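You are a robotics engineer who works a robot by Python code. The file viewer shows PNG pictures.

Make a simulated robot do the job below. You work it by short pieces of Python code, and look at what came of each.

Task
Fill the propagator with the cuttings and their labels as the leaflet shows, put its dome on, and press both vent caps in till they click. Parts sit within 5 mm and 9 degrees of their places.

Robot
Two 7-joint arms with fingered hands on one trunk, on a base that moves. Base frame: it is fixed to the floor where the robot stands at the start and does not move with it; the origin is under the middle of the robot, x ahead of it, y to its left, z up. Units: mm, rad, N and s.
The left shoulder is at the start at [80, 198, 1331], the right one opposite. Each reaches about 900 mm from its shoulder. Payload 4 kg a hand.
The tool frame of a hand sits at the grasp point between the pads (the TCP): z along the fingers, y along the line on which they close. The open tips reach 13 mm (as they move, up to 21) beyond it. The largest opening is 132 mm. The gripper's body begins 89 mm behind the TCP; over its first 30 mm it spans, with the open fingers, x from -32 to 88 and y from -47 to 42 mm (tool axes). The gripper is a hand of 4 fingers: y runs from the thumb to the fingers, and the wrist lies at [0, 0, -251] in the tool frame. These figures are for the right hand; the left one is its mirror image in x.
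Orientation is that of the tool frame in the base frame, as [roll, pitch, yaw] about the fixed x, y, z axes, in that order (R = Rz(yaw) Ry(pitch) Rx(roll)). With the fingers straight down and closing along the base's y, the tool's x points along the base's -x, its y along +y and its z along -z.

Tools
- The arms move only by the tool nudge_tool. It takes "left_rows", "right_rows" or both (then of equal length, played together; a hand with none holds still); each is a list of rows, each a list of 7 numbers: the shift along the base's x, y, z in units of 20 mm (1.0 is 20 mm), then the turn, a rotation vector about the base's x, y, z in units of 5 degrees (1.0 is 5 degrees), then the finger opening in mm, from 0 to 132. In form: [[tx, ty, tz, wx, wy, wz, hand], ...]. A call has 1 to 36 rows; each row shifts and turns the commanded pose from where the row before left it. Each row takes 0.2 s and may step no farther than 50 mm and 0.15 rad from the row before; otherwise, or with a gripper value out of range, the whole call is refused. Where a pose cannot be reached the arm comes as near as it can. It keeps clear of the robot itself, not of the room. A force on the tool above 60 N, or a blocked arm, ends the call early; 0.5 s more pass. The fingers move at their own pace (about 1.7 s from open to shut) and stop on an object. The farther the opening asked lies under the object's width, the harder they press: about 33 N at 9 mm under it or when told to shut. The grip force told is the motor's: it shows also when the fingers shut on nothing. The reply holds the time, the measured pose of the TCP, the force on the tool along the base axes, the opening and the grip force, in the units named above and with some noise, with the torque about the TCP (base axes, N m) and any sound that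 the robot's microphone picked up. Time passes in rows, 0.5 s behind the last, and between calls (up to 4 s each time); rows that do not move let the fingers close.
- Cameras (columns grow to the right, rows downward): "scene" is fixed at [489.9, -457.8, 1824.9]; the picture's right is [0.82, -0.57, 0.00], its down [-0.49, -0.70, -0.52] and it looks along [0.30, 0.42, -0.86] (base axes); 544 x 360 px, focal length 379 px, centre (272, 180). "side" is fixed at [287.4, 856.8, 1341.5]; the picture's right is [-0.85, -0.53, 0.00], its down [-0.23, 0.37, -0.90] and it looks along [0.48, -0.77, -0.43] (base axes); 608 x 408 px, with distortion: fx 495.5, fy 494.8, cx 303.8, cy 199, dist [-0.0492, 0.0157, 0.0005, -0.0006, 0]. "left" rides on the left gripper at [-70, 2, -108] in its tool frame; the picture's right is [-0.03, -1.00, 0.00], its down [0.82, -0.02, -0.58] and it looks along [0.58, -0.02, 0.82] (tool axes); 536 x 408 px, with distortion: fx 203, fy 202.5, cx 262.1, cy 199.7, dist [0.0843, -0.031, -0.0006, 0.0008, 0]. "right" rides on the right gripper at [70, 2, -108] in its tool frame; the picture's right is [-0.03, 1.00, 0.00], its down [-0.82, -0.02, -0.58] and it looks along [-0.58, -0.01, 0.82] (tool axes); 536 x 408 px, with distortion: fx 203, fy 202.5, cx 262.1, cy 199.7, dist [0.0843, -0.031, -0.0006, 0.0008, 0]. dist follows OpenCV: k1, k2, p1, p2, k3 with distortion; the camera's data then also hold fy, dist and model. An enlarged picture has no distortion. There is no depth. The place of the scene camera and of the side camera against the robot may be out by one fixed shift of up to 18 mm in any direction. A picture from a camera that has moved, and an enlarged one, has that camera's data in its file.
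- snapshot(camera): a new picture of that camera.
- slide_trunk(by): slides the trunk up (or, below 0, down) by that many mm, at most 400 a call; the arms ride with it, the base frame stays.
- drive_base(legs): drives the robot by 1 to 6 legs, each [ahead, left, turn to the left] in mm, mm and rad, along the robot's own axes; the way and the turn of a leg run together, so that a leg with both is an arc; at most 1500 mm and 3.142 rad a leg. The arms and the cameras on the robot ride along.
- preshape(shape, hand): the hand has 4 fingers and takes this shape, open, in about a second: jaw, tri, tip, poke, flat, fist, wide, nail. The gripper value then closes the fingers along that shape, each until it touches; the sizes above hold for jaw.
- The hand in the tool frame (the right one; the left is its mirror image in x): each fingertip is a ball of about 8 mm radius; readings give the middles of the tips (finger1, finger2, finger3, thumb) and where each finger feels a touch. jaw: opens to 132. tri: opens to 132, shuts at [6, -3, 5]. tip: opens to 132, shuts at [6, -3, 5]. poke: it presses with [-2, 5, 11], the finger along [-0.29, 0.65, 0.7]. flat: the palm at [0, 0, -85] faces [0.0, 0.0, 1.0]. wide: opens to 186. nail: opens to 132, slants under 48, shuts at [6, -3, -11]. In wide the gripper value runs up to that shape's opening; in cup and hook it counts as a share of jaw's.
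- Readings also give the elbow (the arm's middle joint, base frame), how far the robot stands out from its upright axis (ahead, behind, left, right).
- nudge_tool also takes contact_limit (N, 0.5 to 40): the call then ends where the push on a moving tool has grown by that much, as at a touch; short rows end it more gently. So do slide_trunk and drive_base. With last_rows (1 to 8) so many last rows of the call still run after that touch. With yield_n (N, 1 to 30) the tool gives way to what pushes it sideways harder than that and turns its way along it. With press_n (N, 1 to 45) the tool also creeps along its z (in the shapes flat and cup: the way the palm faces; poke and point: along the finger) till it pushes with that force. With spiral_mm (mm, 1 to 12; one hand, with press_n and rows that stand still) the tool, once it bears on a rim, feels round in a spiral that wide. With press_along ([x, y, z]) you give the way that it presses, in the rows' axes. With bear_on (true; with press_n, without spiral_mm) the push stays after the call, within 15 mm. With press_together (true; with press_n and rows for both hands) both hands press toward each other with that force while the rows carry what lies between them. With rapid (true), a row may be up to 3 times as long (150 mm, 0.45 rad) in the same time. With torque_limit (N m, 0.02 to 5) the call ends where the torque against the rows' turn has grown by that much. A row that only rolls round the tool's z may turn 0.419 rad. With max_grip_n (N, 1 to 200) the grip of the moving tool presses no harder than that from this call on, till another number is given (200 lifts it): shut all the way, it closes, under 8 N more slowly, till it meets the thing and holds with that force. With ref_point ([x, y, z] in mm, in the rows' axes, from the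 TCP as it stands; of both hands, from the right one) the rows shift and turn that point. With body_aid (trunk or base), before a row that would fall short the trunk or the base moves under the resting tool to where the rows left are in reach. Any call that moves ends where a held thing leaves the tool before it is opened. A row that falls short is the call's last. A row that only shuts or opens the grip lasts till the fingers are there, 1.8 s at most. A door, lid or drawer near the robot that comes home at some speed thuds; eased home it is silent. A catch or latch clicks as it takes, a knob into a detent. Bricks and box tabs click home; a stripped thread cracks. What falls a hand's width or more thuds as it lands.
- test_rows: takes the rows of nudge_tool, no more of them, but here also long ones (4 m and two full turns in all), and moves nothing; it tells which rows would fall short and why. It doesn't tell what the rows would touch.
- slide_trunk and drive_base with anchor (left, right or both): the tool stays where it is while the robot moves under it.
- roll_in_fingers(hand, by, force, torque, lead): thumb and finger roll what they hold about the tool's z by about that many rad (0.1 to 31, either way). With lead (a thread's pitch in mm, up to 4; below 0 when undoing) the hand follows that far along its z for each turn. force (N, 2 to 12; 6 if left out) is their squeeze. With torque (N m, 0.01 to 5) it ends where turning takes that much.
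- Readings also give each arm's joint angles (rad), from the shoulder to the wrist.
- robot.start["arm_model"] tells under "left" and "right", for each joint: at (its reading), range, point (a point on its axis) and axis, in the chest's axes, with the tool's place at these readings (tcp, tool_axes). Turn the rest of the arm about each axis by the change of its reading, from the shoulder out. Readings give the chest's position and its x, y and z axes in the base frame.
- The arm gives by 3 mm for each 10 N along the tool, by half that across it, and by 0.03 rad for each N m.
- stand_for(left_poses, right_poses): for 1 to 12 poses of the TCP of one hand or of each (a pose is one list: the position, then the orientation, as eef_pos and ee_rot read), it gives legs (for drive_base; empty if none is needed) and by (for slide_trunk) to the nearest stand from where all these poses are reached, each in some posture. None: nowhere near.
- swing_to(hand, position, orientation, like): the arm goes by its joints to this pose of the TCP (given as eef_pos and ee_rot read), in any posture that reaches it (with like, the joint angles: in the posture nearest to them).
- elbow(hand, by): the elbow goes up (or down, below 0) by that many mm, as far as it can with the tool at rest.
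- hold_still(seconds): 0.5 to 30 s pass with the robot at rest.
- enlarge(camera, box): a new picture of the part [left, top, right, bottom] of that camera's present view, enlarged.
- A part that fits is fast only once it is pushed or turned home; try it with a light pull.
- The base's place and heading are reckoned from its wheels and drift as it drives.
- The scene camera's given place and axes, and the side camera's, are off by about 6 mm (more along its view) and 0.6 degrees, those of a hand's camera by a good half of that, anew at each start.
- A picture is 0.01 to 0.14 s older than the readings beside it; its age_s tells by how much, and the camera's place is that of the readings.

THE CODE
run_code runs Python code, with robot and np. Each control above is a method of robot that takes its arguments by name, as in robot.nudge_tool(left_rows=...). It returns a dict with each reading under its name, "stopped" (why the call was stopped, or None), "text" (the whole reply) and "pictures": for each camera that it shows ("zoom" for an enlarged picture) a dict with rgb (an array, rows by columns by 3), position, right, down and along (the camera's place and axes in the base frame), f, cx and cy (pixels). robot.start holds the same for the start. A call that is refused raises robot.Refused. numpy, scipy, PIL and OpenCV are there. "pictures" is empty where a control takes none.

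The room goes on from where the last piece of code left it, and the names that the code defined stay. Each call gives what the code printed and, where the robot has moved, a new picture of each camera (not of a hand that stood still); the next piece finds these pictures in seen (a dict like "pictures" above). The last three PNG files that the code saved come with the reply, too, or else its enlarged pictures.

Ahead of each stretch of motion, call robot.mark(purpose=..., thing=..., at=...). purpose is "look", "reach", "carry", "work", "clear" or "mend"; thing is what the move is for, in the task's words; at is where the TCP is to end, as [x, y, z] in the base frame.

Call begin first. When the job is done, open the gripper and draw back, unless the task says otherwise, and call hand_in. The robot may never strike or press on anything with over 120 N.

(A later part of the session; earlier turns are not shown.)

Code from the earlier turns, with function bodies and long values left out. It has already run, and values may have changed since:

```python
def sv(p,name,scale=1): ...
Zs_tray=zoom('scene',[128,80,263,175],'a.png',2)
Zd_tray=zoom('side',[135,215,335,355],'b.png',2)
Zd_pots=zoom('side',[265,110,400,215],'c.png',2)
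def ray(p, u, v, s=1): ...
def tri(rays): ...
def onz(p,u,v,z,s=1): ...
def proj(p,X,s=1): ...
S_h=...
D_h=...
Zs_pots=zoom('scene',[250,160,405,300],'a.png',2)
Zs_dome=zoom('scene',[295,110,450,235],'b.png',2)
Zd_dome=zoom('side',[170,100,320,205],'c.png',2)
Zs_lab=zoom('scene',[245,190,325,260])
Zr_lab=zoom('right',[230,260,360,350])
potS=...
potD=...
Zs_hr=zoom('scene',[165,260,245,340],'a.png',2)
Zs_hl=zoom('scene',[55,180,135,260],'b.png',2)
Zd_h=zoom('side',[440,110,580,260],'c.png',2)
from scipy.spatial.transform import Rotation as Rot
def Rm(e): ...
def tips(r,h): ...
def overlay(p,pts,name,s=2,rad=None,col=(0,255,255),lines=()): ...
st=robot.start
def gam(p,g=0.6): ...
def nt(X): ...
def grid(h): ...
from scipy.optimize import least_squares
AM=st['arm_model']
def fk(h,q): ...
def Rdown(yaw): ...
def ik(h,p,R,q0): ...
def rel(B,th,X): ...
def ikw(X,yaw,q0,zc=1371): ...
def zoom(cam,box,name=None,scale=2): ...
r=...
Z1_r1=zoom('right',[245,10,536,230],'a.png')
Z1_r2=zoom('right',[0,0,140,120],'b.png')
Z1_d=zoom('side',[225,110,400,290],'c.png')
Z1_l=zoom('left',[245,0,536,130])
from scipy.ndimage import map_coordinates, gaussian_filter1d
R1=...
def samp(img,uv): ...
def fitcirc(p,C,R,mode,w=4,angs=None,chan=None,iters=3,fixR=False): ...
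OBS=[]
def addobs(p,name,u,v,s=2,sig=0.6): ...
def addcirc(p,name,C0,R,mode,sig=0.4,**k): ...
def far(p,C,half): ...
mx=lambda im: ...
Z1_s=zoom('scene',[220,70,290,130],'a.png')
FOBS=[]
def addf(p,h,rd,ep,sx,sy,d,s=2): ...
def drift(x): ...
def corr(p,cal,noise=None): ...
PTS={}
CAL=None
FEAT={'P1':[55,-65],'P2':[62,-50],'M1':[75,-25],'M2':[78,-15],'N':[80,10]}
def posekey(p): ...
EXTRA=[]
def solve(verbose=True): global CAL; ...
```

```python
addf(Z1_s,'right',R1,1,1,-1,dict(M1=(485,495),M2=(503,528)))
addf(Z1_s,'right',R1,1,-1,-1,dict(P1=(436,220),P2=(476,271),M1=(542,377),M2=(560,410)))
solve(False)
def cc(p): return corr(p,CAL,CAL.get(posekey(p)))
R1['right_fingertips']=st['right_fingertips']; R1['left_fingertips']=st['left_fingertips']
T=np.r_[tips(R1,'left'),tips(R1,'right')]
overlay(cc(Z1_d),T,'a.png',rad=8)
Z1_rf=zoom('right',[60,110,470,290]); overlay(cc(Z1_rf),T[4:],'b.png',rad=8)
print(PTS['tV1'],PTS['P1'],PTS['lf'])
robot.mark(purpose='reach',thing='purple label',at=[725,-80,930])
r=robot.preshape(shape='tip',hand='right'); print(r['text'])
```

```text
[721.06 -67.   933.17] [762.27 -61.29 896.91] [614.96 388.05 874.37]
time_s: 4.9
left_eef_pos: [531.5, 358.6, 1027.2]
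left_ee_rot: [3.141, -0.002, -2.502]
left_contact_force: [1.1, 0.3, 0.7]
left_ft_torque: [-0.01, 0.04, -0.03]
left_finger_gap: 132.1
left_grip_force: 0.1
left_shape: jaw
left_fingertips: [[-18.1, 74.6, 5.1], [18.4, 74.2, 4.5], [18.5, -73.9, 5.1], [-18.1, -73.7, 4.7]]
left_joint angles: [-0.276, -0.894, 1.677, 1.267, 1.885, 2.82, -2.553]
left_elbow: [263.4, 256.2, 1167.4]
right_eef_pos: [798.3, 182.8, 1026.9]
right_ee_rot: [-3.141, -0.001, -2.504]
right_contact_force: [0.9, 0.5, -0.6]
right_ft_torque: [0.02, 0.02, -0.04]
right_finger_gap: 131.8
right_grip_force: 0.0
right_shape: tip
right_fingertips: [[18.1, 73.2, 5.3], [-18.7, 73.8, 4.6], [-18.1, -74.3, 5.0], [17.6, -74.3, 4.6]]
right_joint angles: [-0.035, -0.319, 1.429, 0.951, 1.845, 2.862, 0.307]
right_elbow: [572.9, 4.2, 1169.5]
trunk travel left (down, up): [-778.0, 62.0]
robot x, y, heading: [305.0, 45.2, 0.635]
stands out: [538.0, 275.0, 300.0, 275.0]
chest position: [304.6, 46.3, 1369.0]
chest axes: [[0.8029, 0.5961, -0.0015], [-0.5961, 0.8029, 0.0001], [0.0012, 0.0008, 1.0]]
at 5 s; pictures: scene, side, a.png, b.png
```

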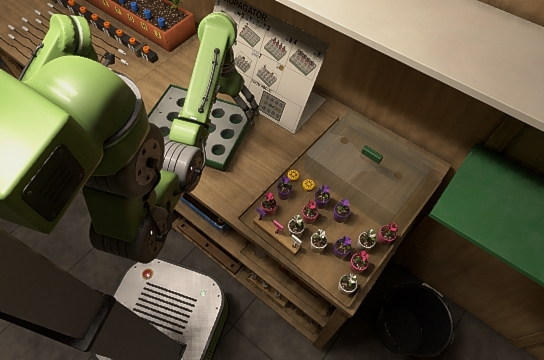

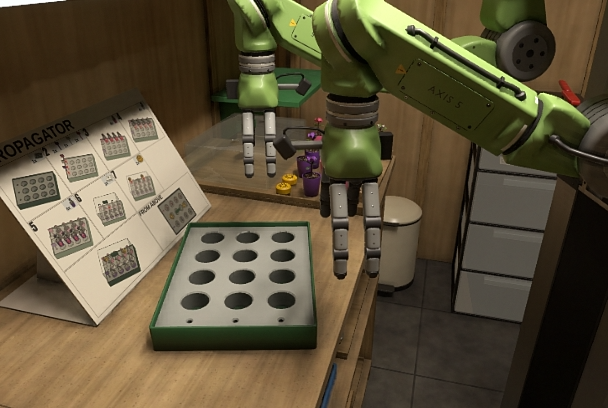

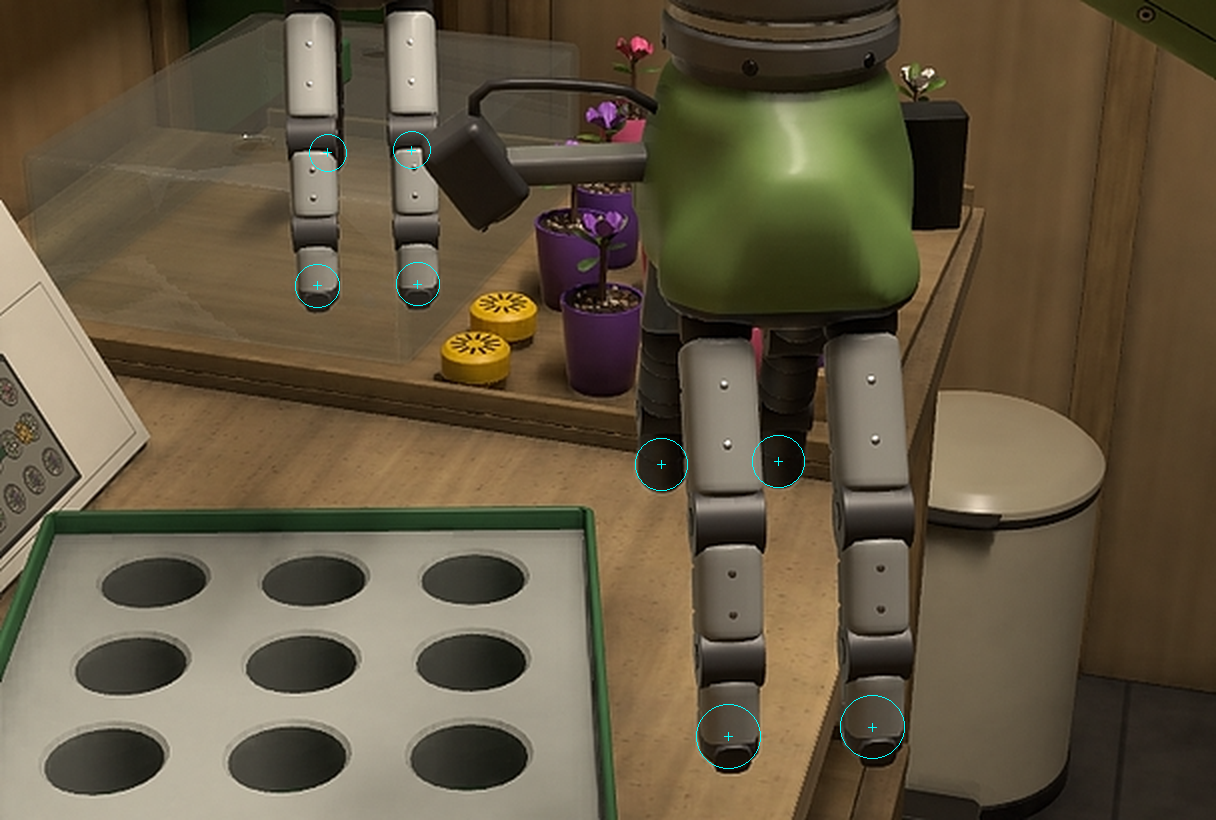

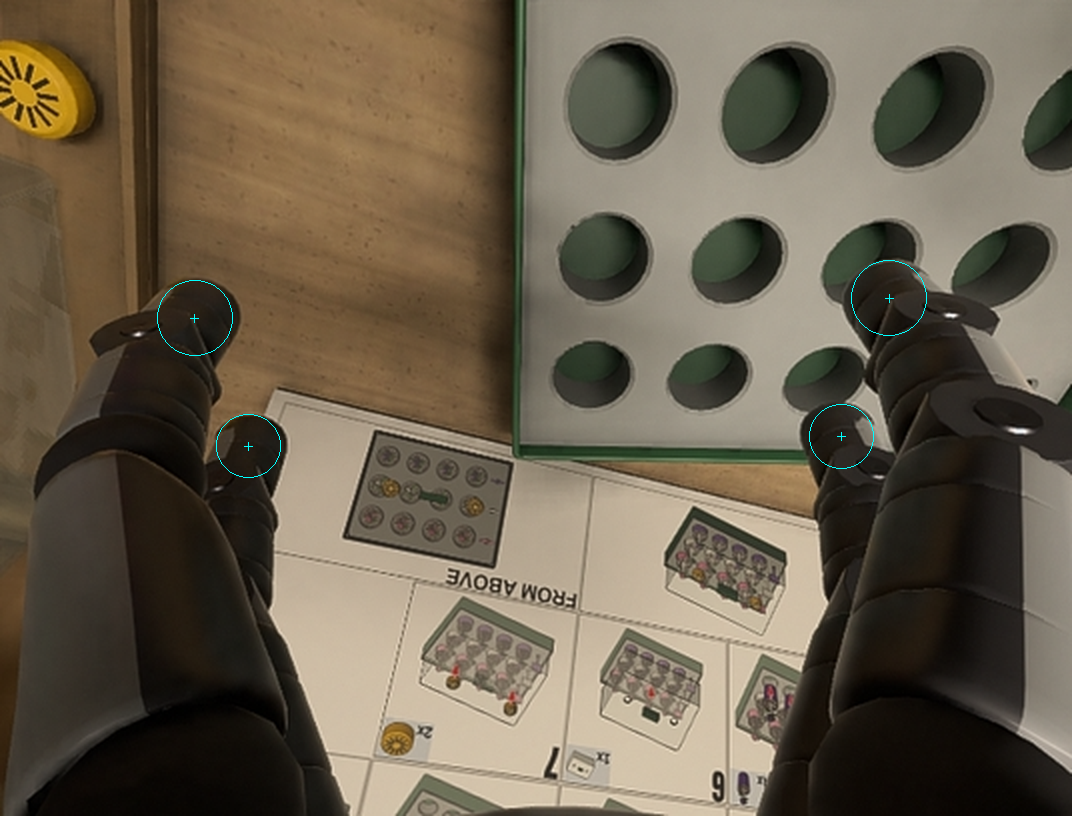

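```python
from scipy.interpolate import PchipInterpolator, CubicSpline
LAST=r
def pose(h='right',rd=None):
    rd=rd or LAST; return np.array(rd[h+'_eef_pos'],float),Rm(rd[h+'_ee_rot'])
def yawof(R): return np.degrees(np.arctan2(-R[0,1],R[1,1]))
def RD(y): return Rdown(np.radians(y))
def plan(p0,R0,g0,wps,vmax=42,wmax=0.135,n=None,ease=True):
    # wps: list of (pos,R,gap); smooth curve through them
    P=np.array([p0]+[w[0] for w in wps],float); Rs=[R0]+[w[1] for w in wps]; G=np.array([g0]+[w[2] for w in wps],float)
    rv=[np.zeros(3)]
    for a,b in zip(Rs[:-1],Rs[1:]): rv.append(rv[-1]+Rot.from_matrix(b@a.T).as_rotvec())
    rv=np.array(rv)
    seg=np.maximum(np.maximum(np.linalg.norm(np.diff(P,axis=0),axis=1)/vmax,np.linalg.norm(np.diff(rv,axis=0),axis=1)/wmax),np.maximum(np.abs(np.diff(G))/15,1e-3))
    s=np.r_[0,np.cumsum(seg)]; F=PchipInterpolator(s,np.c_[P,rv,G])
    ss=np.linspace(0,s[-1],600); Y=F(ss); d=np.diff(Y,axis=0)
    c=np.r_[0,np.cumsum(np.maximum(np.maximum(np.linalg.norm(d[:,:3],axis=1)/vmax,np.linalg.norm(d[:,3:6],axis=1)/wmax),np.abs(d[:,6])/15)+1e-9)]
    N=n or max(1,int(np.ceil(c[-1]+(1.6 if ease and c[-1]>1.2 else 0))))
    w=np.ones(N)
    if ease and N>=3:
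        w[0]=0.5; w[-1]=0.35
        if N>=5: w[-2]=0.75; w[1]=0.85
    u=np.cumsum(w)/w.sum()*c[-1]; Y=F(np.interp(u,c,ss))
    out=[]
    for y,uu in zip(Y,np.interp(u,c,ss)):
        i=min(np.searchsorted(s,uu-1e-9),len(s)-1); i=max(i,1)
        R=Rot.from_rotvec(y[3:6]-rv[i]).as_matrix()@Rs[i]
        out.append((y[:3],R,float(y[6])))
    return out
def torows(p0,R0,seq):
    rows=[]
    for p,R,g in seq:
        rows.append([*map(float,(p-p0)/20),*map(float,Rot.from_matrix(R@R0.T).as_rotvec()/np.radians(5)),float(np.clip(g,0,132))]); p0,R0=p,R
    return rows
def show(r):
    p,R=pose('right',r)
    print('stop',r['stopped'],'t',r['time_s'],'pos',p,'yaw %.1f'%yawof(R),'tilt',np.degrees(R[:2,2]).round(2),'F',r['right_contact_force'],'T',r['right_ft_torque'],'gap',r['right_finger_gap'],r['right_grip_force'])
    known=('time_s','left_','right_eef','right_ee_','right_contact','right_ft','right_finger_gap','right_grip_force','right_shape','right_elbow','trunk travel','robot x','stands out','chest')
    for l in r['text'].split('\n'):
        if not l.startswith(known): print('   ',l)
p0,R0=pose(); pl,Rl=pose('left')
seq=plan(p0,R0,132,[(np.array([765,40,1015.]),RD(72),70),(np.array([716,-86,985.]),RD(104.4),20)])
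rr=torows(p0,R0,seq); N=len(rr)
sh=np.array([250,251.]); w=np.ones(N); w[[0,-1]]=0.5; aa=np.cumsum(w)/w.sum()*np.radians(62)
ls=[(np.r_[sh+Rot.from_euler('z',a).as_matrix()[:2,:2]@(pl[:2]-sh),pl[2]],Rot.from_euler('z',a).as_matrix()@Rl,132) for a in aa]
lr=torows(pl,Rl,ls); print(N,ls[-1][0]); print(np.array(rr))
print(robot.test_rows(right_rows=rr,left_rows=lr)['text'])
```

```text
11 [ 287.15  550.06 1027.2 ]
[[ -0.12  -0.73  -0.01   0.    -0.     0.72 125.38]
 [ -0.24  -1.24  -0.06   0.    -0.     1.22 114.29]
 [ -0.32  -1.45  -0.11   0.    -0.     1.44 101.54]
 [ -0.36  -1.44  -0.15   0.    -0.     1.44  89.1 ]
 [ -0.39  -1.43  -0.17   0.    -0.     1.44  76.98]
 [ -0.42  -1.42  -0.18   0.    -0.     1.44  65.19]
 [ -0.48  -1.41  -0.25   0.     0.     1.44  53.69]
 [ -0.53  -1.4   -0.32   0.     0.     1.44  42.5 ]
 [ -0.58  -1.39  -0.38   0.     0.     1.44  31.61]
 [ -0.46  -1.04  -0.31   0.     0.     1.08  23.65]
 [ -0.22  -0.48  -0.15   0.     0.     0.5   20.  ]]
left hand would fall short: row 5, 6, 7, 8, 9, 10, 11 (row 5: the arm would meet the robot's body; short by 31.0 mm and 0.105 rad; the last pose is in reach with the trunk moved by 50.0 mm; with body_aid the robot looks for a place from which the rows are in reach)
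right hand would fall short: row 4, 5, 6, 7, 8, 9, 10, 11 (row 4: the arm would meet the robot's body; short by 14.0 mm and 0.052 rad; the last pose is in reach with the trunk moved by 50.0 mm; with body_aid the robot looks for a place from which the rows are in reach)
left fingertips at the last pose, as now bent (base frame): [[211.0, 557.0, 1022.0], [216.0, 521.0, 1022.0], [362.0, 543.0, 1022.0], [357.0, 579.0, 1022.0]]
right fingertips at the last pose, as now bent (base frame): [[649.0, -121.0, 980.0], [640.0, -86.0, 980.0], [783.0, -49.0, 980.0], [792.0, -84.0, 980.0]]
at 5 s; pictures: scene, side
```

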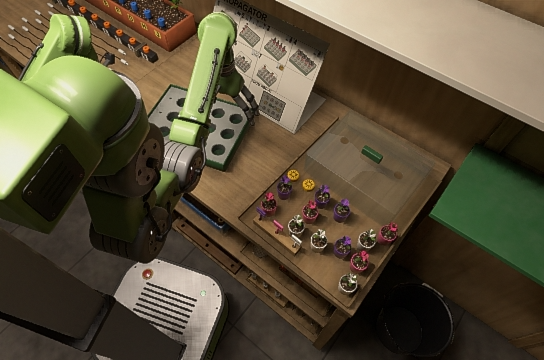

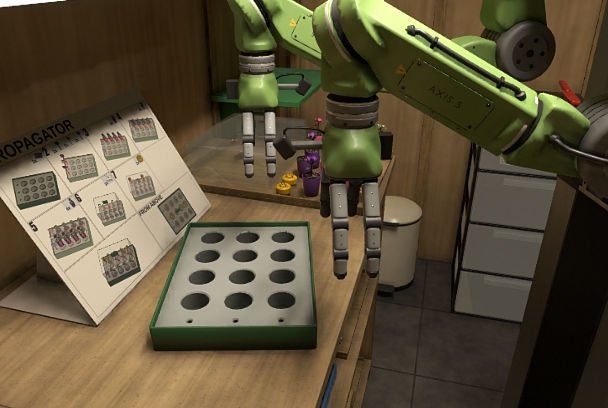

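```python
def tst(h,wps,p0R0=None,g=20):
    p0,R0=p0R0 or pose(h); seq=[(np.array(p,float),RD(y) if np.isscalar(y) else y,g) for p,y in wps]
    t=robot.test_rows(**{h+'_rows':torows(p0,R0,seq)})['text']; return t.split('\n')[0]
print(robot.test_rows(right_rows=rr)['text'].split('\n')[0])
for z in [1000,985,970,950,925]:
    print(z,tst('right',[([798,183,z],36),([716,-86,z],104)]))
for z in [1010,1000,985]:
    print('P1',z,tst('right',[([798,183,z],36),([762,-61,z],104)]))
    print('W1',z,tst('right',[([798,183,z],36),([800,-61,z],104),([784,-156,z],104)]))
    print('Lw',z,tst('right',[([798,183,z],36),([800,-61,z],104),([750,-200,z],104)]))
for a,rad,z in [(60,400,1027),(60,450,1027),(85,400,1027),(85,450,1027),(85,400,980),(85,350,980),(75,380,1010)]:
    wp=[]
    for f in [.25,.5,.75,1]:
        aa=np.radians(21+(a-21)*f); r_=301+(rad-301)*min(1,f*1.5); wp.append(([250+r_*np.cos(aa),251+r_*np.sin(aa),1027+(z-1027)*f],36.6+(a-21)*f))
    print(a,rad,z,tst('left',wp,g=132))
```

```text
right hand would fall short: row 4, 5, 6, 7, 8, 9, 10, 11 (row 4: the arm would meet the robot's body; short by 14.0 mm and 0.052 rad; the last pose is in reach with the trunk moved by 50.0 mm; with body_aid the robot looks for a place from which the rows are in reach)
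1000 right hand would fall short: row 2 (row 2: the arm would meet the robot's body; short by 189.0 mm and 0.785 rad; no clear posture reaches the last pose from here; it does with the base 71.0 mm ahead and 71.0 to the left; it does with the tool turned by [0.07, -0.262, 0.0] rad about the base axes; with body_aid the robot looks for a place from which the rows are in reach)
985 right hand would fall short: row 2 (row 2: the arm would meet the robot's body; short by 188.0 mm and 0.785 rad; the last pose is in reach with the trunk moved by 50.0 mm; with body_aid the robot looks for a place from which the rows are in reach)
970 right hand would fall short: row 2 (row 2: the arm would meet the robot's body; short by 188.0 mm and 0.785 rad; the last pose is in reach with the trunk moved by 50.0 mm; with body_aid the robot looks for a place from which the rows are in reach)
950 right hand would fall short: row 2 (row 2: the arm would meet the robot's body; short by 176.0 mm and 0.75 rad; the last pose is in reach with the trunk moved by 50.0 mm; with body_aid the robot looks for a place from which the rows are in reach)
925 right hand would fall short: row 2 (row 2: the arm would meet the robot's body; short by 149.0 mm and 0.628 rad; another posture of the arm reaches the last pose; with body_aid the robot looks for a place from which the rows are in reach)
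P1 1010 right hand would fall short: row 2 (row 2: the arm would meet the robot's body; short by 159.0 mm and 0.75 rad; the last pose is in reach with the trunk moved by 50.0 mm; with body_aid the robot looks for a place from which the rows are in reach)
W1 1010 right hand would fall short: row 2, 3 (row 2: the arm would meet the robot's body; short by 89.0 mm and 0.436 rad; another posture of the arm reaches the last pose; with body_aid the robot looks for a place from which the rows are in reach)
Lw 1010 right hand would fall short: row 2, 3 (row 2: the arm would meet the robot's body; short by 89.0 mm and 0.436 rad; another posture of the arm reaches the last pose; with body_aid the robot looks for a place from which the rows are in reach)
P1 1000 right hand would fall short: row 2 (row 2: the arm would meet the robot's body; short by 156.0 mm and 0.75 rad; the last pose is in reach with the trunk moved by 50.0 mm; with body_aid the robot looks for a place from which the rows are in reach)
W1 1000 right hand would fall short: row 2, 3 (row 2: the arm would meet the robot's body; short by 87.0 mm and 0.419 rad; another posture of the arm reaches the last pose; with body_aid the robot looks for a place from which the rows are in reach)
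Lw 1000 right hand would fall short: row 2, 3 (row 2: the arm would meet the robot's body; short by 87.0 mm and 0.419 rad; another posture of the arm reaches the last pose; with body_aid the robot looks for a place from which the rows are in reach)
P1 985 right hand would fall short: row 2 (row 2: the arm would meet the robot's body; short by 145.0 mm and 0.698 rad; the last pose is in reach with the trunk moved by 50.0 mm; with body_aid the robot looks for a place from which the rows are in reach)
W1 985 right hand would fall short: row 2, 3 (row 2: the arm would meet the robot's body; short by 90.0 mm and 0.436 rad; another posture of the arm reaches the last pose; with body_aid the robot looks for a place from which the rows are in reach)
Lw 985 right hand would fall short: row 2, 3 (row 2: the arm would meet the robot's body; short by 90.0 mm and 0.436 rad; another posture of the arm reaches the last pose; with body_aid the robot looks for a place from which the rows are in reach)
60 400 1027 every row is in reach
60 450 1027 every row is in reach
85 400 1027 every row is in reach
85 450 1027 every row is in reach
85 400 980 every row is in reach
85 350 980 left hand would fall short: row 2, 3, 4 (row 2: the arm would meet the robot's body; short by 58.0 mm and 0.175 rad; another posture of the arm reaches the last pose; with body_aid the robot looks for a place from which the rows are in reach)
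75 380 1010 every row is in reach
at 5 s; pictures: scene, side
```

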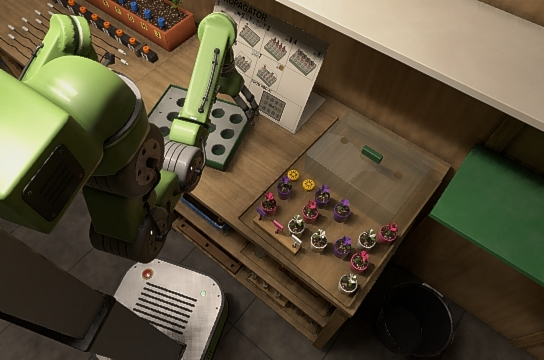

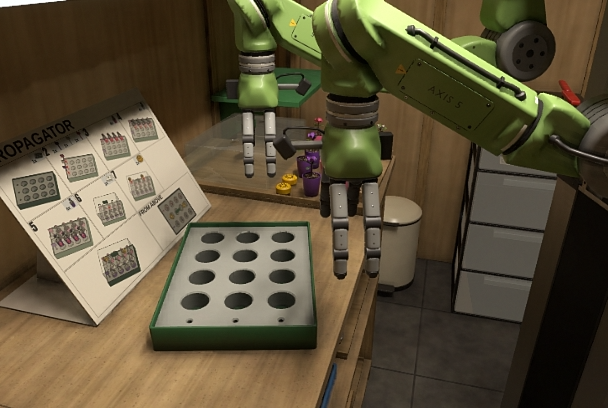

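```python
def tz(dz,wps):
    t=tst('right',[([798,183,1027-dz],36)]+[([p[0],p[1],p[2]-dz],y) for p,y in wps]); return t.replace('with body_aid the robot looks for a place from which the rows are in reach','')[:230]
for dz in [30,45,60]:
    print('dz',dz)
    print(' Lv',tz(dz,[([790,20,1000],80),([725,-80,975],104),([725,-80,925],104),([725,-80,975],104),([720,100,975],115)]))
    print(' Lv2',tz(dz,[([790,20,965],80),([725,-80,955],104),([725,-80,925],104),([725,-80,955],104),([720,100,955],115)]))
    print(' P1',tz(dz,[([790,20,1000],80),([762,-61,985],104),([762,-61,890],104),([762,-61,985],104)]))
    print(' W1',tz(dz,[([830,20,1000],80),([784,-156,1000],104),([784,-156,890],104),([784,-156,1000],104)]))
    print(' Lw',tz(dz,[([830,20,1000],80),([754,-195,975],104),([754,-195,925],104),([754,-195,975],104)]))
    print(' far',tz(dz,[([724,461,960],124),([724,461,912],124),([750,422,940],124),([750,422,880],124)]))
    print(' far2',tz(dz,[([900,0,1000],104),([970,-309,1000],104),([970,-309,890],104),([970,-309,1000],104),([1066,-122,958],104)]))
```

```text
dz 30
 Lv right hand would fall short: row 3, 5 (row 3: the arm would meet the robot's body; short by 120.0 mm and 0.419 rad; another posture of the arm reaches the last pose; )
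 Lv2 right hand would fall short: row 3 (row 3: the arm would meet the robot's body; short by 117.0 mm and 0.419 rad; another posture of the arm reaches the last pose; )
 P1 right hand would fall short: row 3 (row 3: the arm would meet the robot's body; short by 86.0 mm and 0.419 rad; another posture of the arm reaches the last pose; )
 W1 right hand would fall short: row 3 (row 3: the arm would meet the robot's body; short by 123.0 mm and 0.279 rad; another posture of the arm reaches the last pose; )
 Lw right hand would fall short: row 3 (row 3: the arm would meet the robot's body; short by 179.0 mm and 0.314 rad; another posture of the arm reaches the last pose; )
 far every row is in reach
 far2 every row is in reach
dz 45
 Lv right hand would fall short: row 3 (row 3: the arm would meet the robot's body; short by 118.0 mm and 0.419 rad; another posture of the arm reaches the last pose; )
 Lv2 right hand would fall short: row 3 (row 3: the arm would meet the robot's body; short by 106.0 mm and 0.384 rad; another posture of the arm reaches the last pose; )
 P1 right hand would fall short: row 3 (row 3: the arm would meet the robot's body; short by 83.0 mm and 0.401 rad; another posture of the arm reaches the last pose; )
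 W1 right hand would fall short: row 3 (row 3: the arm would meet the robot's body; short by 111.0 mm and 0.262 rad; another posture of the arm reaches the last pose; )
 Lw right hand would fall short: row 3 (row 3: the arm would meet the robot's body; short by 168.0 mm and 0.297 rad; another posture of the arm reaches the last pose; )
 far every row is in reach
 far2 every row is in reach
dz 60
 Lv right hand would fall short: row 3 (row 3: the arm would meet the robot's body; short by 119.0 mm and 0.419 rad; another posture of the arm reaches the last pose; )
 Lv2 right hand would fall short: row 3 (row 3: the arm would meet the robot's body; short by 90.0 mm and 0.314 rad; another posture of the arm reaches the last pose; )
 P1 right hand would fall short: row 3 (row 3: the arm would meet the robot's body; short by 77.0 mm and 0.367 rad; another posture of the arm reaches the last pose; )
 W1 right hand would fall short: row 3 (row 3: the arm would meet the robot's body; short by 103.0 mm and 0.244 rad; another posture of the arm reaches the last pose; )
 Lw right hand would fall short: row 3 (row 3: the arm would meet the robot's body; short by 148.0 mm and 0.262 rad; another posture of the arm reaches the last pose; )
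 far every row is in reach
 far2 every row is in reach
at 5 s; pictures: scene, side
```

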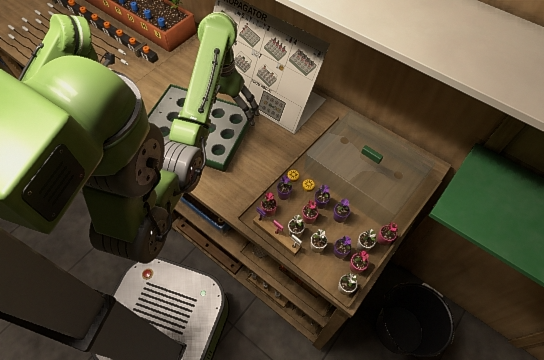

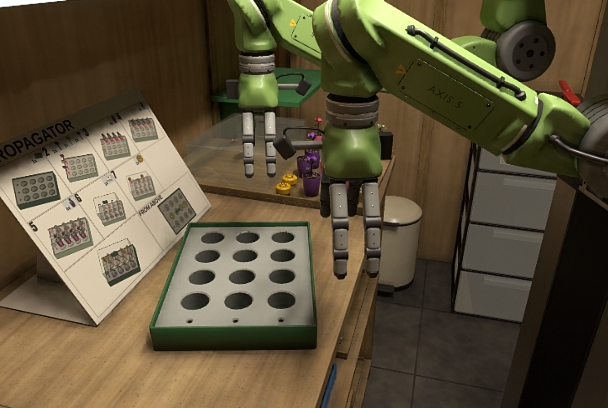

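```python
def chest(rd=None):
    rd=rd or LAST; return np.array(rd['chest position']),np.array(rd['chest axes']).T
def jac(h,q):
    m=AM[h]; R=np.eye(3); t=np.zeros(3); A=[];P=[]
    for i in range(7):
        a=np.array(m['axis'][i]); a=a/np.linalg.norm(a); p=np.array(m['point'][i])
        P.append(R@p+t); A.append(R@a)
        Ri=Rot.from_rotvec(a*(q[i]-m['at'][i])).as_matrix(); t=R@(p-Ri@p)+t; R=R@Ri
    X=R@np.array(m['tcp'])+t; A=np.array(A);P=np.array(P)
    return X,R@np.array(m['tool_axes']).T,np.r_[np.cross(A,X-P).T/1000,A.T],P
def track(q,wps,dz=0,step=10,h='right'):
    c,C=chest(); lo,hi=np.array(AM[h]['range']).T; out=[]
    X,R,J,P=jac(h,q)
    for p,y in wps:
        pt=C.T@(np.array(p,float)-c-[0,0,dz]); Rt=C.T@RD(y); X0,R0,_,_=jac(h,q); n=int(np.linalg.norm(pt-X0)/step)+1; rv=Rot.from_matrix(Rt@R0.T).as_rotvec()
        for k in range(1,n+1):
            pk=X0+(pt-X0)*k/n; Rk=Rot.from_rotvec(rv*k/n).as_matrix()@R0
            for it in range(4):
                X,R,J,P=jac(h,q); e=np.r_[(pk-X)/1000,Rot.from_matrix(Rk@R.T).as_rotvec()]
                q=np.clip(q+J.T@np.linalg.solve(J@J.T+1e-5*np.eye(6),e),lo,hi+[0,0,.02,0,0,0,0])
            out.append((C@pk+c+[0,0,dz],q.copy(),P))
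    return out
qn=np.array(LAST['right_joint angles'])
o=track(qn,[([798,183,1027],36),([790,20,1000],80),([725,-80,975],104),([725,-80,925],104),([725,-80,975],104)],dz=60)
for p,q,P in o[::3]: print(p.round(0),q,P[2].round(0),P[3].round(0))
print('boundary by radial tests')
for dz in [0,60]:
  for az in [36,16,-4,-24]:
    for z in [985,925]:
        a=np.radians(az); sh=np.array([485,-68.]); e=np.array([np.cos(a),np.sin(a)])
        wp=[([*(sh+450*np.array([np.cos(b),np.sin(b)])),z-dz],60) for b in np.linspace(np.radians(36),a,3)]+[([*(sh+rr_*e),z-dz],60) for rr_ in range(430,200,-10)]
        t=tst('right',wp); import re
        m=re.search(r'row (\d+):',t); k=int(m.group(1)) if m else len(wp)+1
        o=track(qn,wp[:k-1],step=20); print(dz,az,z,'rmin',430-10*(k-5),o[-1][1],o[-1][2][2].round(0),o[-1][2][3].round(0),t[t.find('('):][:45])
```

```text
[ 798.  184. 1079.] [-0.03 -0.31  1.38  0.99  1.86  2.84  0.33] [  27. -199. -160.] [ 192. -193. -209.]
[ 798.  183. 1053.] [-0.03 -0.28  1.23  1.09  1.92  2.78  0.39] [  32. -199. -161.] [ 190. -194. -230.]
[ 798.  183. 1027.] [-0.03 -0.24  1.08  1.17  1.99  2.7   0.47] [  38. -199. -163.] [ 187. -194. -248.]
[ 797.  154. 1022.] [ 0.02 -0.34  1.14  1.2   2.02  2.67  0.3 ] [  22. -196. -158.] [ 167. -200. -250.]
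[ 795.  125. 1017.] [ 0.09 -0.43  1.18  1.23  2.05  2.63  0.14] [   8. -191. -152.] [ 149. -204. -250.]
[ 794.   97. 1013.] [ 0.15 -0.52  1.22  1.26  2.09  2.59 -0.03] [  -4. -185. -146.] [ 131. -206. -250.]
[ 792.   68. 1008.] [ 0.23 -0.59  1.26  1.28  2.12  2.54 -0.21] [ -13. -176. -139.] [ 116. -206. -249.]
[ 791.   39. 1003.] [ 0.31 -0.66  1.29  1.3   2.16  2.5  -0.39] [ -20. -166. -133.] [ 102. -205. -247.]
[785.  12. 998.] [ 0.38 -0.73  1.31  1.33  2.19  2.45 -0.55] [ -26. -155. -125.] [  88. -201. -246.]
[770. -11. 992.] [ 0.45 -0.82  1.32  1.38  2.23  2.41 -0.68] [ -33. -144. -114.] [  68. -193. -244.]
[755. -34. 987.] [ 0.52 -0.91  1.32  1.44  2.26  2.36 -0.81] [ -36. -132. -104.] [  51. -182. -242.]
[740. -57. 981.] [ 0.6  -0.98  1.32  1.48  2.3   2.31 -0.96] [ -37. -118.  -93.] [  38. -169. -239.]
[725. -80. 975.] [ 0.7  -1.05  1.32  1.52  2.33  2.25 -1.11] [ -33. -104.  -84.] [  29. -156. -236.]
[725. -80. 950.] [ 0.7  -1.    1.24  1.5   2.38  2.17 -1.06] [ -30. -106.  -90.] [  28. -155. -245.]
[725. -80. 925.] [ 0.7  -0.96  1.17  1.48  2.43  2.09 -1.01] [ -27. -109.  -97.] [  27. -154. -253.]
[725. -80. 950.] [ 0.7  -1.    1.24  1.5   2.38  2.17 -1.06] [ -30. -106.  -91.] [  28. -155. -245.]
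[725. -80. 975.] [ 0.7  -1.05  1.32  1.52  2.33  2.26 -1.12] [ -33. -104.  -84.] [  29. -156. -236.]
boundary by radial tests
0 36 985 rmin 210 [ 0.02 -1.14  1.34  1.8   2.02  2.67  0.02] [ -74. -194.  -70.] [  -5. -196. -227.] h
0 36 925 rmin 210 [ 0.02 -0.97  1.03  1.84  2.19  2.46  0.19] [ -60. -195.  -95.] [ -13. -196. -260.] h
0 16 985 rmin 330 [ 0.37 -0.69  1.47  1.21  2.04  2.64 -0.3 ] [ -22. -159. -129.] [ 112. -210. -224.] (row 15: the arm would meet the robot's body;
0 16 925 rmin 300 [ 0.37 -0.69  1.15  1.46  2.17  2.48 -0.18] [ -22. -159. -130.] [  79. -198. -263.] (row 18: the arm would meet the robot's body;
0 -4 985 rmin 340 [ 0.72 -0.67  1.51  1.12  2.1   2.58 -0.6 ] [  -1. -129. -131.] [ 112. -227. -216.] (row 14: the arm would meet the robot's body;
0 -4 925 rmin 320 [ 0.72 -0.64  1.2   1.34  2.2   2.44 -0.5 ] [   3. -132. -135.] [  93. -210. -258.] (row 16: the arm would meet the robot's body;
0 -24 985 rmin 210 [ 1.07 -1.15  1.4   1.76  2.07  2.61 -0.98] [  4. -63. -68.] [  41. -130. -222.] h
0 -24 925 rmin 210 [ 1.07 -1.09  1.21  1.72  2.28  2.34 -0.77] [  6. -67. -78.] [  34. -116. -240.] h
60 36 985 rmin 210 [ 0.02 -0.97  1.03  1.84  2.19  2.46  0.19] [ -60. -195.  -95.] [ -13. -196. -260.] h
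60 36 925 rmin 210 [ 0.02 -0.85  0.81  1.82  2.35  2.22  0.35] [ -48. -195. -111.] [ -19. -196. -280.] h
60 16 985 rmin 300 [ 0.37 -0.69  1.15  1.46  2.17  2.48 -0.18] [ -22. -159. -130.] [  79. -198. -263.] (row 18: the arm would meet the robot's body;
60 16 925 rmin 270 [ 0.37 -0.68  0.89  1.59  2.33  2.26 -0.02] [ -20. -159. -130.] [  45. -185. -287.] (row 21: the arm would meet the robot's body;
60 -4 985 rmin 320 [ 0.72 -0.64  1.2   1.34  2.2   2.44 -0.5 ] [   3. -132. -135.] [  93. -210. -258.] (row 16: the arm would meet the robot's body;
60 -4 925 rmin 280 [ 0.72 -0.67  0.94  1.52  2.34  2.25 -0.36] [  -0. -129. -131.] [  59. -181. -284.] (row 20: the arm would meet the robot's body;
60 -24 985 rmin 210 [ 1.07 -1.09  1.21  1.72  2.28  2.34 -0.77] [  6. -67. -78.] [  34. -116. -240.] h
60 -24 925 rmin 210 [ 1.07 -0.93  0.95  1.72  2.39  2.16 -0.66] [  13.  -79. -100.] [  32. -113. -267.] h
at 5 s; pictures: scene, side
```

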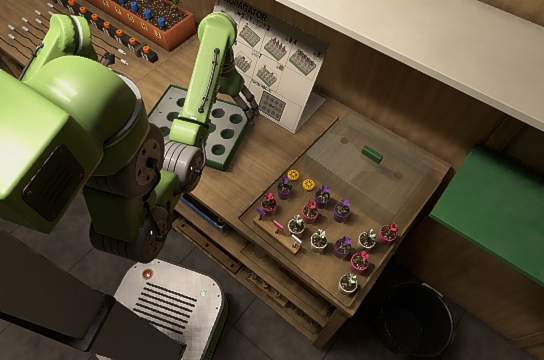

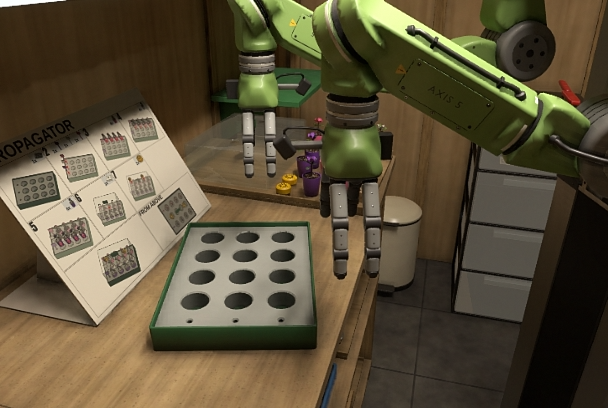

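```python
def lowelbow(q,lim=2.80,amt=200):
    lo,hi=np.array(AM['right']['range']).T; X0,R0,J,P0=jac('right',q)
    for i in range(300):
        X,R,J,P=jac('right',q); nl=np.linalg.svd(J)[2][-1]
        if jac('right',q+1e-3*nl)[3][3][2]>P[3][2]: nl=-nl
        q2=q+0.01*nl; X,R,J,P2=jac('right',q2); q2=q2+np.linalg.pinv(J)@np.r_[(X0-X)/1000,Rot.from_matrix(R0@R.T).as_rotvec()]
        if q2[5]>lim or q2[2]<-0.1 or P0[3][2]-P2[3][2]>amt or P2[3][2]>P[3][2]-0.02: break
        q=q2
    return q
def rep(o,n): 
    Q=np.array([x[1] for x in o]); print(n,'minJ2 %.2f'%Q[:,1].min(),'maxJ6 %.2f'%Q[:,5].max(),'end',o[-1][1]); return o[-1][1]
for low in [False,True]:
    q=rep(track(qn,[([798,183,1087],36),([800,60,990],70)],dz=60),'start')
    if low: q=lowelbow(q); print(q)
    for name,pk,pl_ in [('Lv',[725,-80,925],[615,388,912]),('Lw',[754,-195,925],[669,425,912]),('Lp',[739,-137,925],[724,461,912]),('P1',[762,-61,890],[750,422,880]),('P2',[841,-143,890],[786,369,880]),('P3',[970,-309,890],[821,316,880]),('P4',[857,-324,890],[856,263,880]),('W1',[784,-156,890],[696,385,880])]:
        up=lambda p,z:[p[0],p[1],z]
        q=rep(track(q,[([790,60,985],104),(up(pk,975),104),(pk,104),(up(pk,975),104),([790,60,985],115),(up(pl_,970),124),(pl_,124),(up(pl_,970),124)],dz=60,step=20),name)
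```

```text
start minJ2 -0.58 maxJ6 2.86 end [ 0.26 -0.58  1.24  1.24  2.2   2.44 -0.21]
Lv minJ2 -1.07 maxJ6 2.35 end [-0.65  0.05  0.9   0.83  2.35  2.23 -0.1 ]
Lw minJ2 -0.91 maxJ6 2.36 end [-0.57  0.33  0.72  0.66  2.42  2.11 -0.1 ]
Lp minJ2 -1.00 maxJ6 2.36 end [-0.51  0.69  0.42  0.46  2.53  1.91 -0.06]
P1 minJ2 -0.93 maxJ6 2.34 end [-0.43  0.51  0.59  0.53  2.48  2.   -0.18]
P2 minJ2 -0.71 maxJ6 2.34 end [-0.33  0.34  0.74  0.6   2.44  2.07 -0.33]
P3 minJ2 -0.70 maxJ6 2.34 end [-0.21  0.22  0.85  0.63  2.42  2.11 -0.46]
P4 minJ2 -0.76 maxJ6 2.33 end [-0.09  0.14  0.93  0.64  2.41  2.12 -0.6 ]
W1 minJ2 -0.86 maxJ6 2.32 end [-0.49  0.17  0.87  0.69  2.4   2.15 -0.2 ]
start minJ2 -0.58 maxJ6 2.86 end [ 0.26 -0.58  1.24  1.24  2.2   2.44 -0.21]
[ 0.26 -0.33  0.78  1.59  1.91  2.8  -0.51]
Lv minJ2 -0.76 maxJ6 2.67 end [-0.65  0.25  0.39  1.26  2.19  2.46 -0.25]
Lw minJ2 -0.63 maxJ6 2.71 end [-0.57  0.49  0.25  1.08  2.31  2.29 -0.22]
Lp minJ2 -0.68 maxJ6 2.72 end [-0.51  0.8   0.05  0.81  2.46  2.04 -0.13]
P1 minJ2 -0.58 maxJ6 2.75 end [-0.43  0.68  0.09  0.98  2.38  2.17 -0.28]
P2 minJ2 -0.37 maxJ6 2.79 end [-0.33  0.56  0.13  1.13  2.3   2.3  -0.47]
P3 minJ2 -0.32 maxJ6 2.83 end [-0.21  0.48  0.15  1.24  2.24  2.38 -0.64]
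P4 minJ2 -0.36 maxJ6 2.86 end [-0.09  0.44  0.16  1.3   2.21  2.43 -0.8 ]
W1 minJ2 -0.43 maxJ6 2.86 end [-0.49  0.49  0.06  1.35  2.2   2.44 -0.4 ]
at 5 s; pictures: none, as the robot has not moved
```

```python
c,C=chest(); c2=c+[0,0,58]
def fkw(q,c_): X,R,P=fk('right',q); return C@X+c_,C@R,(C@P.T).T+c_
for z in [985,1000,1015]:
    o=track(qn,[([798,183,1085],36),([716,-86,z],104.4)],dz=58); ql=lowelbow(o[-1][1],lim=2.82); print(z,ql)
    print(np.array([fkw(qn+(ql-qn)*f,c2)[0] for f in np.linspace(0,1,6)]).round(0).tolist())
    q=ql
    for name,pk,pl_ in [('Lv',[725,-80,925],[615,388,912]),('Lw',[754,-195,925],[669,425,912]),('Lp',[739,-137,925],[724,461,912]),('P1',[762,-61,890],[750,422,880])]:
        up=lambda p,z:[p[0],p[1],z]
        q=rep(track(q,([] if name=='Lv' else [([790,60,985],104)])+[(up(pk,975),104),(pk,104),(up(pk,975),104),([760,60,985],115),(up(pl_,970),124),(pl_,124),(up(pl_,970),124)],dz=58,step=20),name)
```

```text
985 [ 0.73 -0.64  0.71  1.99  1.89  2.82 -1.59]
[[798.0, 184.0, 1086.0], [813.0, 122.0, 1056.0], [811.0, 60.0, 1030.0], [793.0, 2.0, 1009.0], [761.0, -48.0, 994.0], [719.0, -86.0, 987.0]]
Lv minJ2 -0.58 maxJ6 2.86 end [-0.65  0.38  0.13  1.44  2.12  2.55 -0.32]
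Lw minJ2 -0.56 maxJ6 2.86 end [-0.57  0.59  0.04  1.22  2.27  2.34 -0.25]
Lp minJ2 -0.59 maxJ6 2.86 end [-0.51  0.87 -0.09  0.91  2.44  2.07 -0.15]
P1 minJ2 -0.51 maxJ6 2.86 end [-0.43  0.73 -0.03  1.06  2.36  2.2  -0.3 ]
1000 [ 0.73 -0.74  0.89  1.91  1.89  2.82 -1.59]
[[798.0, 184.0, 1086.0], [811.0, 122.0, 1060.0], [809.0, 60.0, 1038.0], [791.0, 2.0, 1020.0], [761.0, -48.0, 1008.0], [721.0, -86.0, 1003.0]]
Lv minJ2 -0.68 maxJ6 2.86 end [-0.65  0.38  0.13  1.44  2.12  2.55 -0.32]
Lw minJ2 -0.56 maxJ6 2.86 end [-0.57  0.59  0.04  1.22  2.27  2.34 -0.25]
Lp minJ2 -0.59 maxJ6 2.86 end [-0.51  0.87 -0.09  0.91  2.44  2.07 -0.15]
P1 minJ2 -0.51 maxJ6 2.86 end [-0.43  0.73 -0.03  1.06  2.36  2.2  -0.3 ]
1015 [ 0.73 -0.83  1.04  1.84  1.89  2.82 -1.59]
[[798.0, 184.0, 1086.0], [810.0, 121.0, 1063.0], [807.0, 59.0, 1045.0], [789.0, 1.0, 1030.0], [760.0, -48.0, 1022.0], [722.0, -87.0, 1018.0]]
Lv minJ2 -0.77 maxJ6 2.86 end [-0.65  0.38  0.13  1.44  2.12  2.54 -0.32]
Lw minJ2 -0.56 maxJ6 2.86 end [-0.57  0.59  0.04  1.22  2.27  2.34 -0.25]
Lp minJ2 -0.59 maxJ6 2.86 end [-0.51  0.87 -0.09  0.91  2.44  2.07 -0.15]
P1 minJ2 -0.51 maxJ6 2.86 end [-0.43  0.73 -0.03  1.06  2.36  2.2  -0.3 ]
at 5 s; pictures: none, as the robot has not moved
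```

```python
def eul(R): return [float(x) for x in Rot.from_matrix(R).as_euler('xyz')]
o=track(qn,[([798,183,1085],36),([722,-78,982],104.4)],dz=58); ql=lowelbow(o[-1][1],lim=2.82); print(ql)
robot.mark(purpose='reach',thing='purple label',at=[722,-78,982])
r=robot.slide_trunk(by=58); print(r['stopped'],r['chest position']); LAST=r
r=robot.swing_to(hand='right',position=[722,-78,982],orientation=eul(RD(104.4)),like=[float(x) for x in ql]); LAST=r; print(r['text'])
```

```text
[ 0.69 -0.61  0.68  1.99  1.88  2.82 -1.56]
None [304.8, 45.5, 1425.6]
time_s: 8.6
left_eef_pos: [531.0, 357.2, 1084.5]
left_ee_rot: [3.141, -0.002, -2.502]
left_contact_force: [0.2, 0.0, 0.3]
left_ft_torque: [0.0, -0.03, 0.01]
left_finger_gap: 132.1
left_grip_force: 0.2
left_shape: jaw
left_fingertips: [[-18.1, 74.6, 5.1], [18.4, 74.2, 4.5], [18.5, -73.9, 5.1], [-18.1, -73.7, 4.7]]
left_joint angles: [-0.274, -0.887, 1.679, 1.264, 1.857, 2.85, -2.581]
left_elbow: [263.4, 258.1, 1224.9]
right_eef_pos: [721.7, -76.8, 981.3]
right_ee_rot: [3.137, 0.001, -1.324]
right_contact_force: [0.6, 0.1, 0.0]
right_ft_torque: [-0.03, -0.02, -0.01]
right_finger_gap: 131.8
right_grip_force: 0.1
right_shape: tip
right_fingertips: [[18.1, 73.2, 5.3], [-18.7, 73.8, 4.6], [-18.1, -74.3, 5.0], [17.6, -74.3, 4.6]]
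right_joint angles: [0.689, -0.707, 0.834, 1.892, 1.969, 2.73, -1.473]
right_elbow: [434.4, -63.9, 1134.4]
trunk travel left (down, up): [-836.0, 4.0]
robot x, y, heading: [305.0, 45.3, 0.635]
stands out: [466.0, 275.0, 300.0, 440.0]
chest position: [302.7, 44.7, 1424.1]
chest axes: [[0.8029, 0.5961, -0.0007], [-0.5961, 0.8029, 0.0003], [0.0008, 0.0002, 1.0]]
at 9 s; pictures: scene, right, left, side
```

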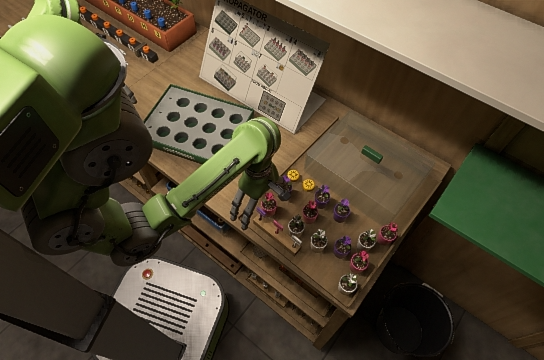

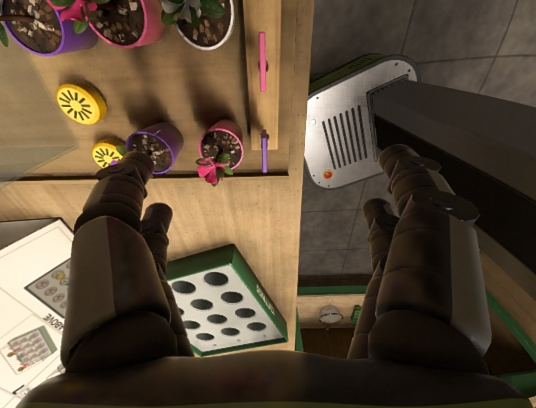

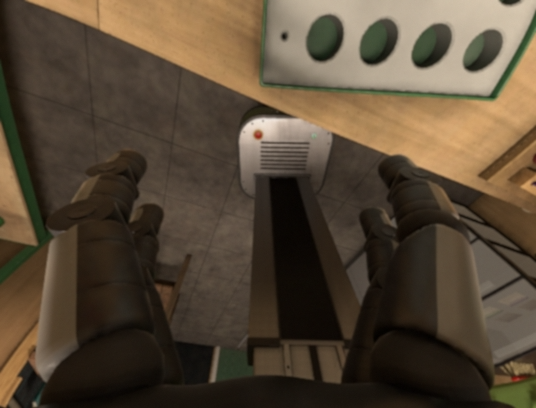

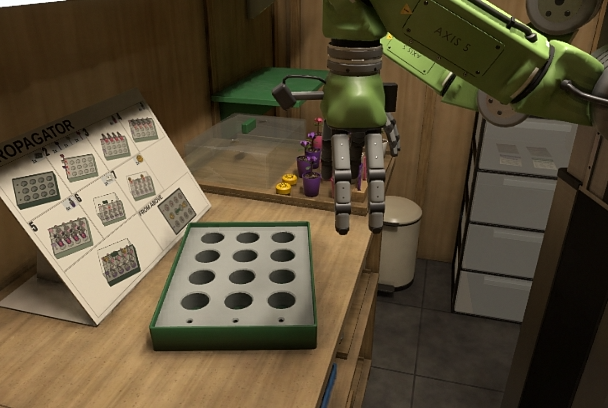

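```python
Z2a=zoom('right',[170,20,330,200],'a.png'); Z2b=zoom('right',[0,0,240,190],'b.png'); Z2c=zoom('right',[150,235,300,360],'c.png')
R2=LAST
print(tst('right',[([722,-78,960],104.4),([722,-78,925],104.4),([722,-78,965],104.4),([722,-30,970],108),([715,60,965],114),([680,230,960],120),([615,388,960],124),([615,388,912],124),([615,388,960],124),([700,200,970],118),([780,0,985],110),([754,-195,975],104),([754,-195,925],104)]))
for n in ['P1','V1']: print(n,addcirc(cc(Z2b) if False else Z2b,n,onz(Z2b,*proj(cc(Z2b),PTS[n])[0],897),20.7,'ridge',chan=mx,w=3))
for n in ['f1','f2','f3','f4','m2','m3','m4']:
    C0=onz(Z2c,*proj(cc(Z2c),PTS[n])[0],873); print(n,addcirc(Z2c,n,C0,21.2,'up',angs=far(Z2c,C0,110),sig=.6),PTS[n])
for n in ['tV1','tV2','tP1','tP2','hV']: print(n,proj(cc(Z2a),PTS[n],2))
for n in ['cap1','cap2']: print(n,proj(cc(Z2b),PTS[n],2))
```

```text
right hand would fall short: row 7, 8, 9 (row 7: the arm would meet the other arm; short by 26.0 mm and 0.017 rad; another posture of the arm reaches the last pose; with body_aid the robot looks for a place from which the rows are in reach)
P1 (array([760.67, -61.35, 897.  ]), np.float64(20.82415471072077), 0.9811320754716981, 53)
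V1 (array([827.08, -42.5 , 897.  ]), np.float64(20.753826796213243), 1.0, 44)
f1 (array([639.84, 347.15, 873.  ]), np.float64(21.185555326584282), 0.9333333333333333, 60) [641.44 348.62 872.37]
f2 (array([675.17, 294.74, 873.  ]), np.float64(21.25042161392439), 0.9166666666666666, 60) [676.96 295.6  872.37]
f3 (array([710.62, 242.25, 873.  ]), np.float64(21.259104397966222), 0.9833333333333333, 60) [712.44 242.64 872.37]
f4 (array([746.11, 189.71, 873.  ]), np.float64(21.28128250748319), 1.0, 60) [747.85 189.7  872.37]
m2 (array([729.81, 331.19, 873.  ]), np.float64(21.223378800523218), 0.9666666666666667, 60) [731.46 332.02 872.37]
m3 (array([765.3 , 278.76, 873.  ]), np.float64(21.226097251042663), 1.0, 60) [766.92 279.12 872.37]
m4 (array([800.91, 226.13, 873.  ]), np.float64(21.27998855698203), 1.0, 60) [802.37 226.17 872.37]
tV1 [[614.01 691.17]]
tV2 [[610.22 531.54]]
tP1 [[609.04 321.78]]
tP2 [[604.98  68.04]]
hV [[612.61 526.04]]
cap1 [[512.83 694.22]]
cap2 [[392.72 479.34]]
at 9 s; pictures: scene, side, a.png, b.png, c.png
```

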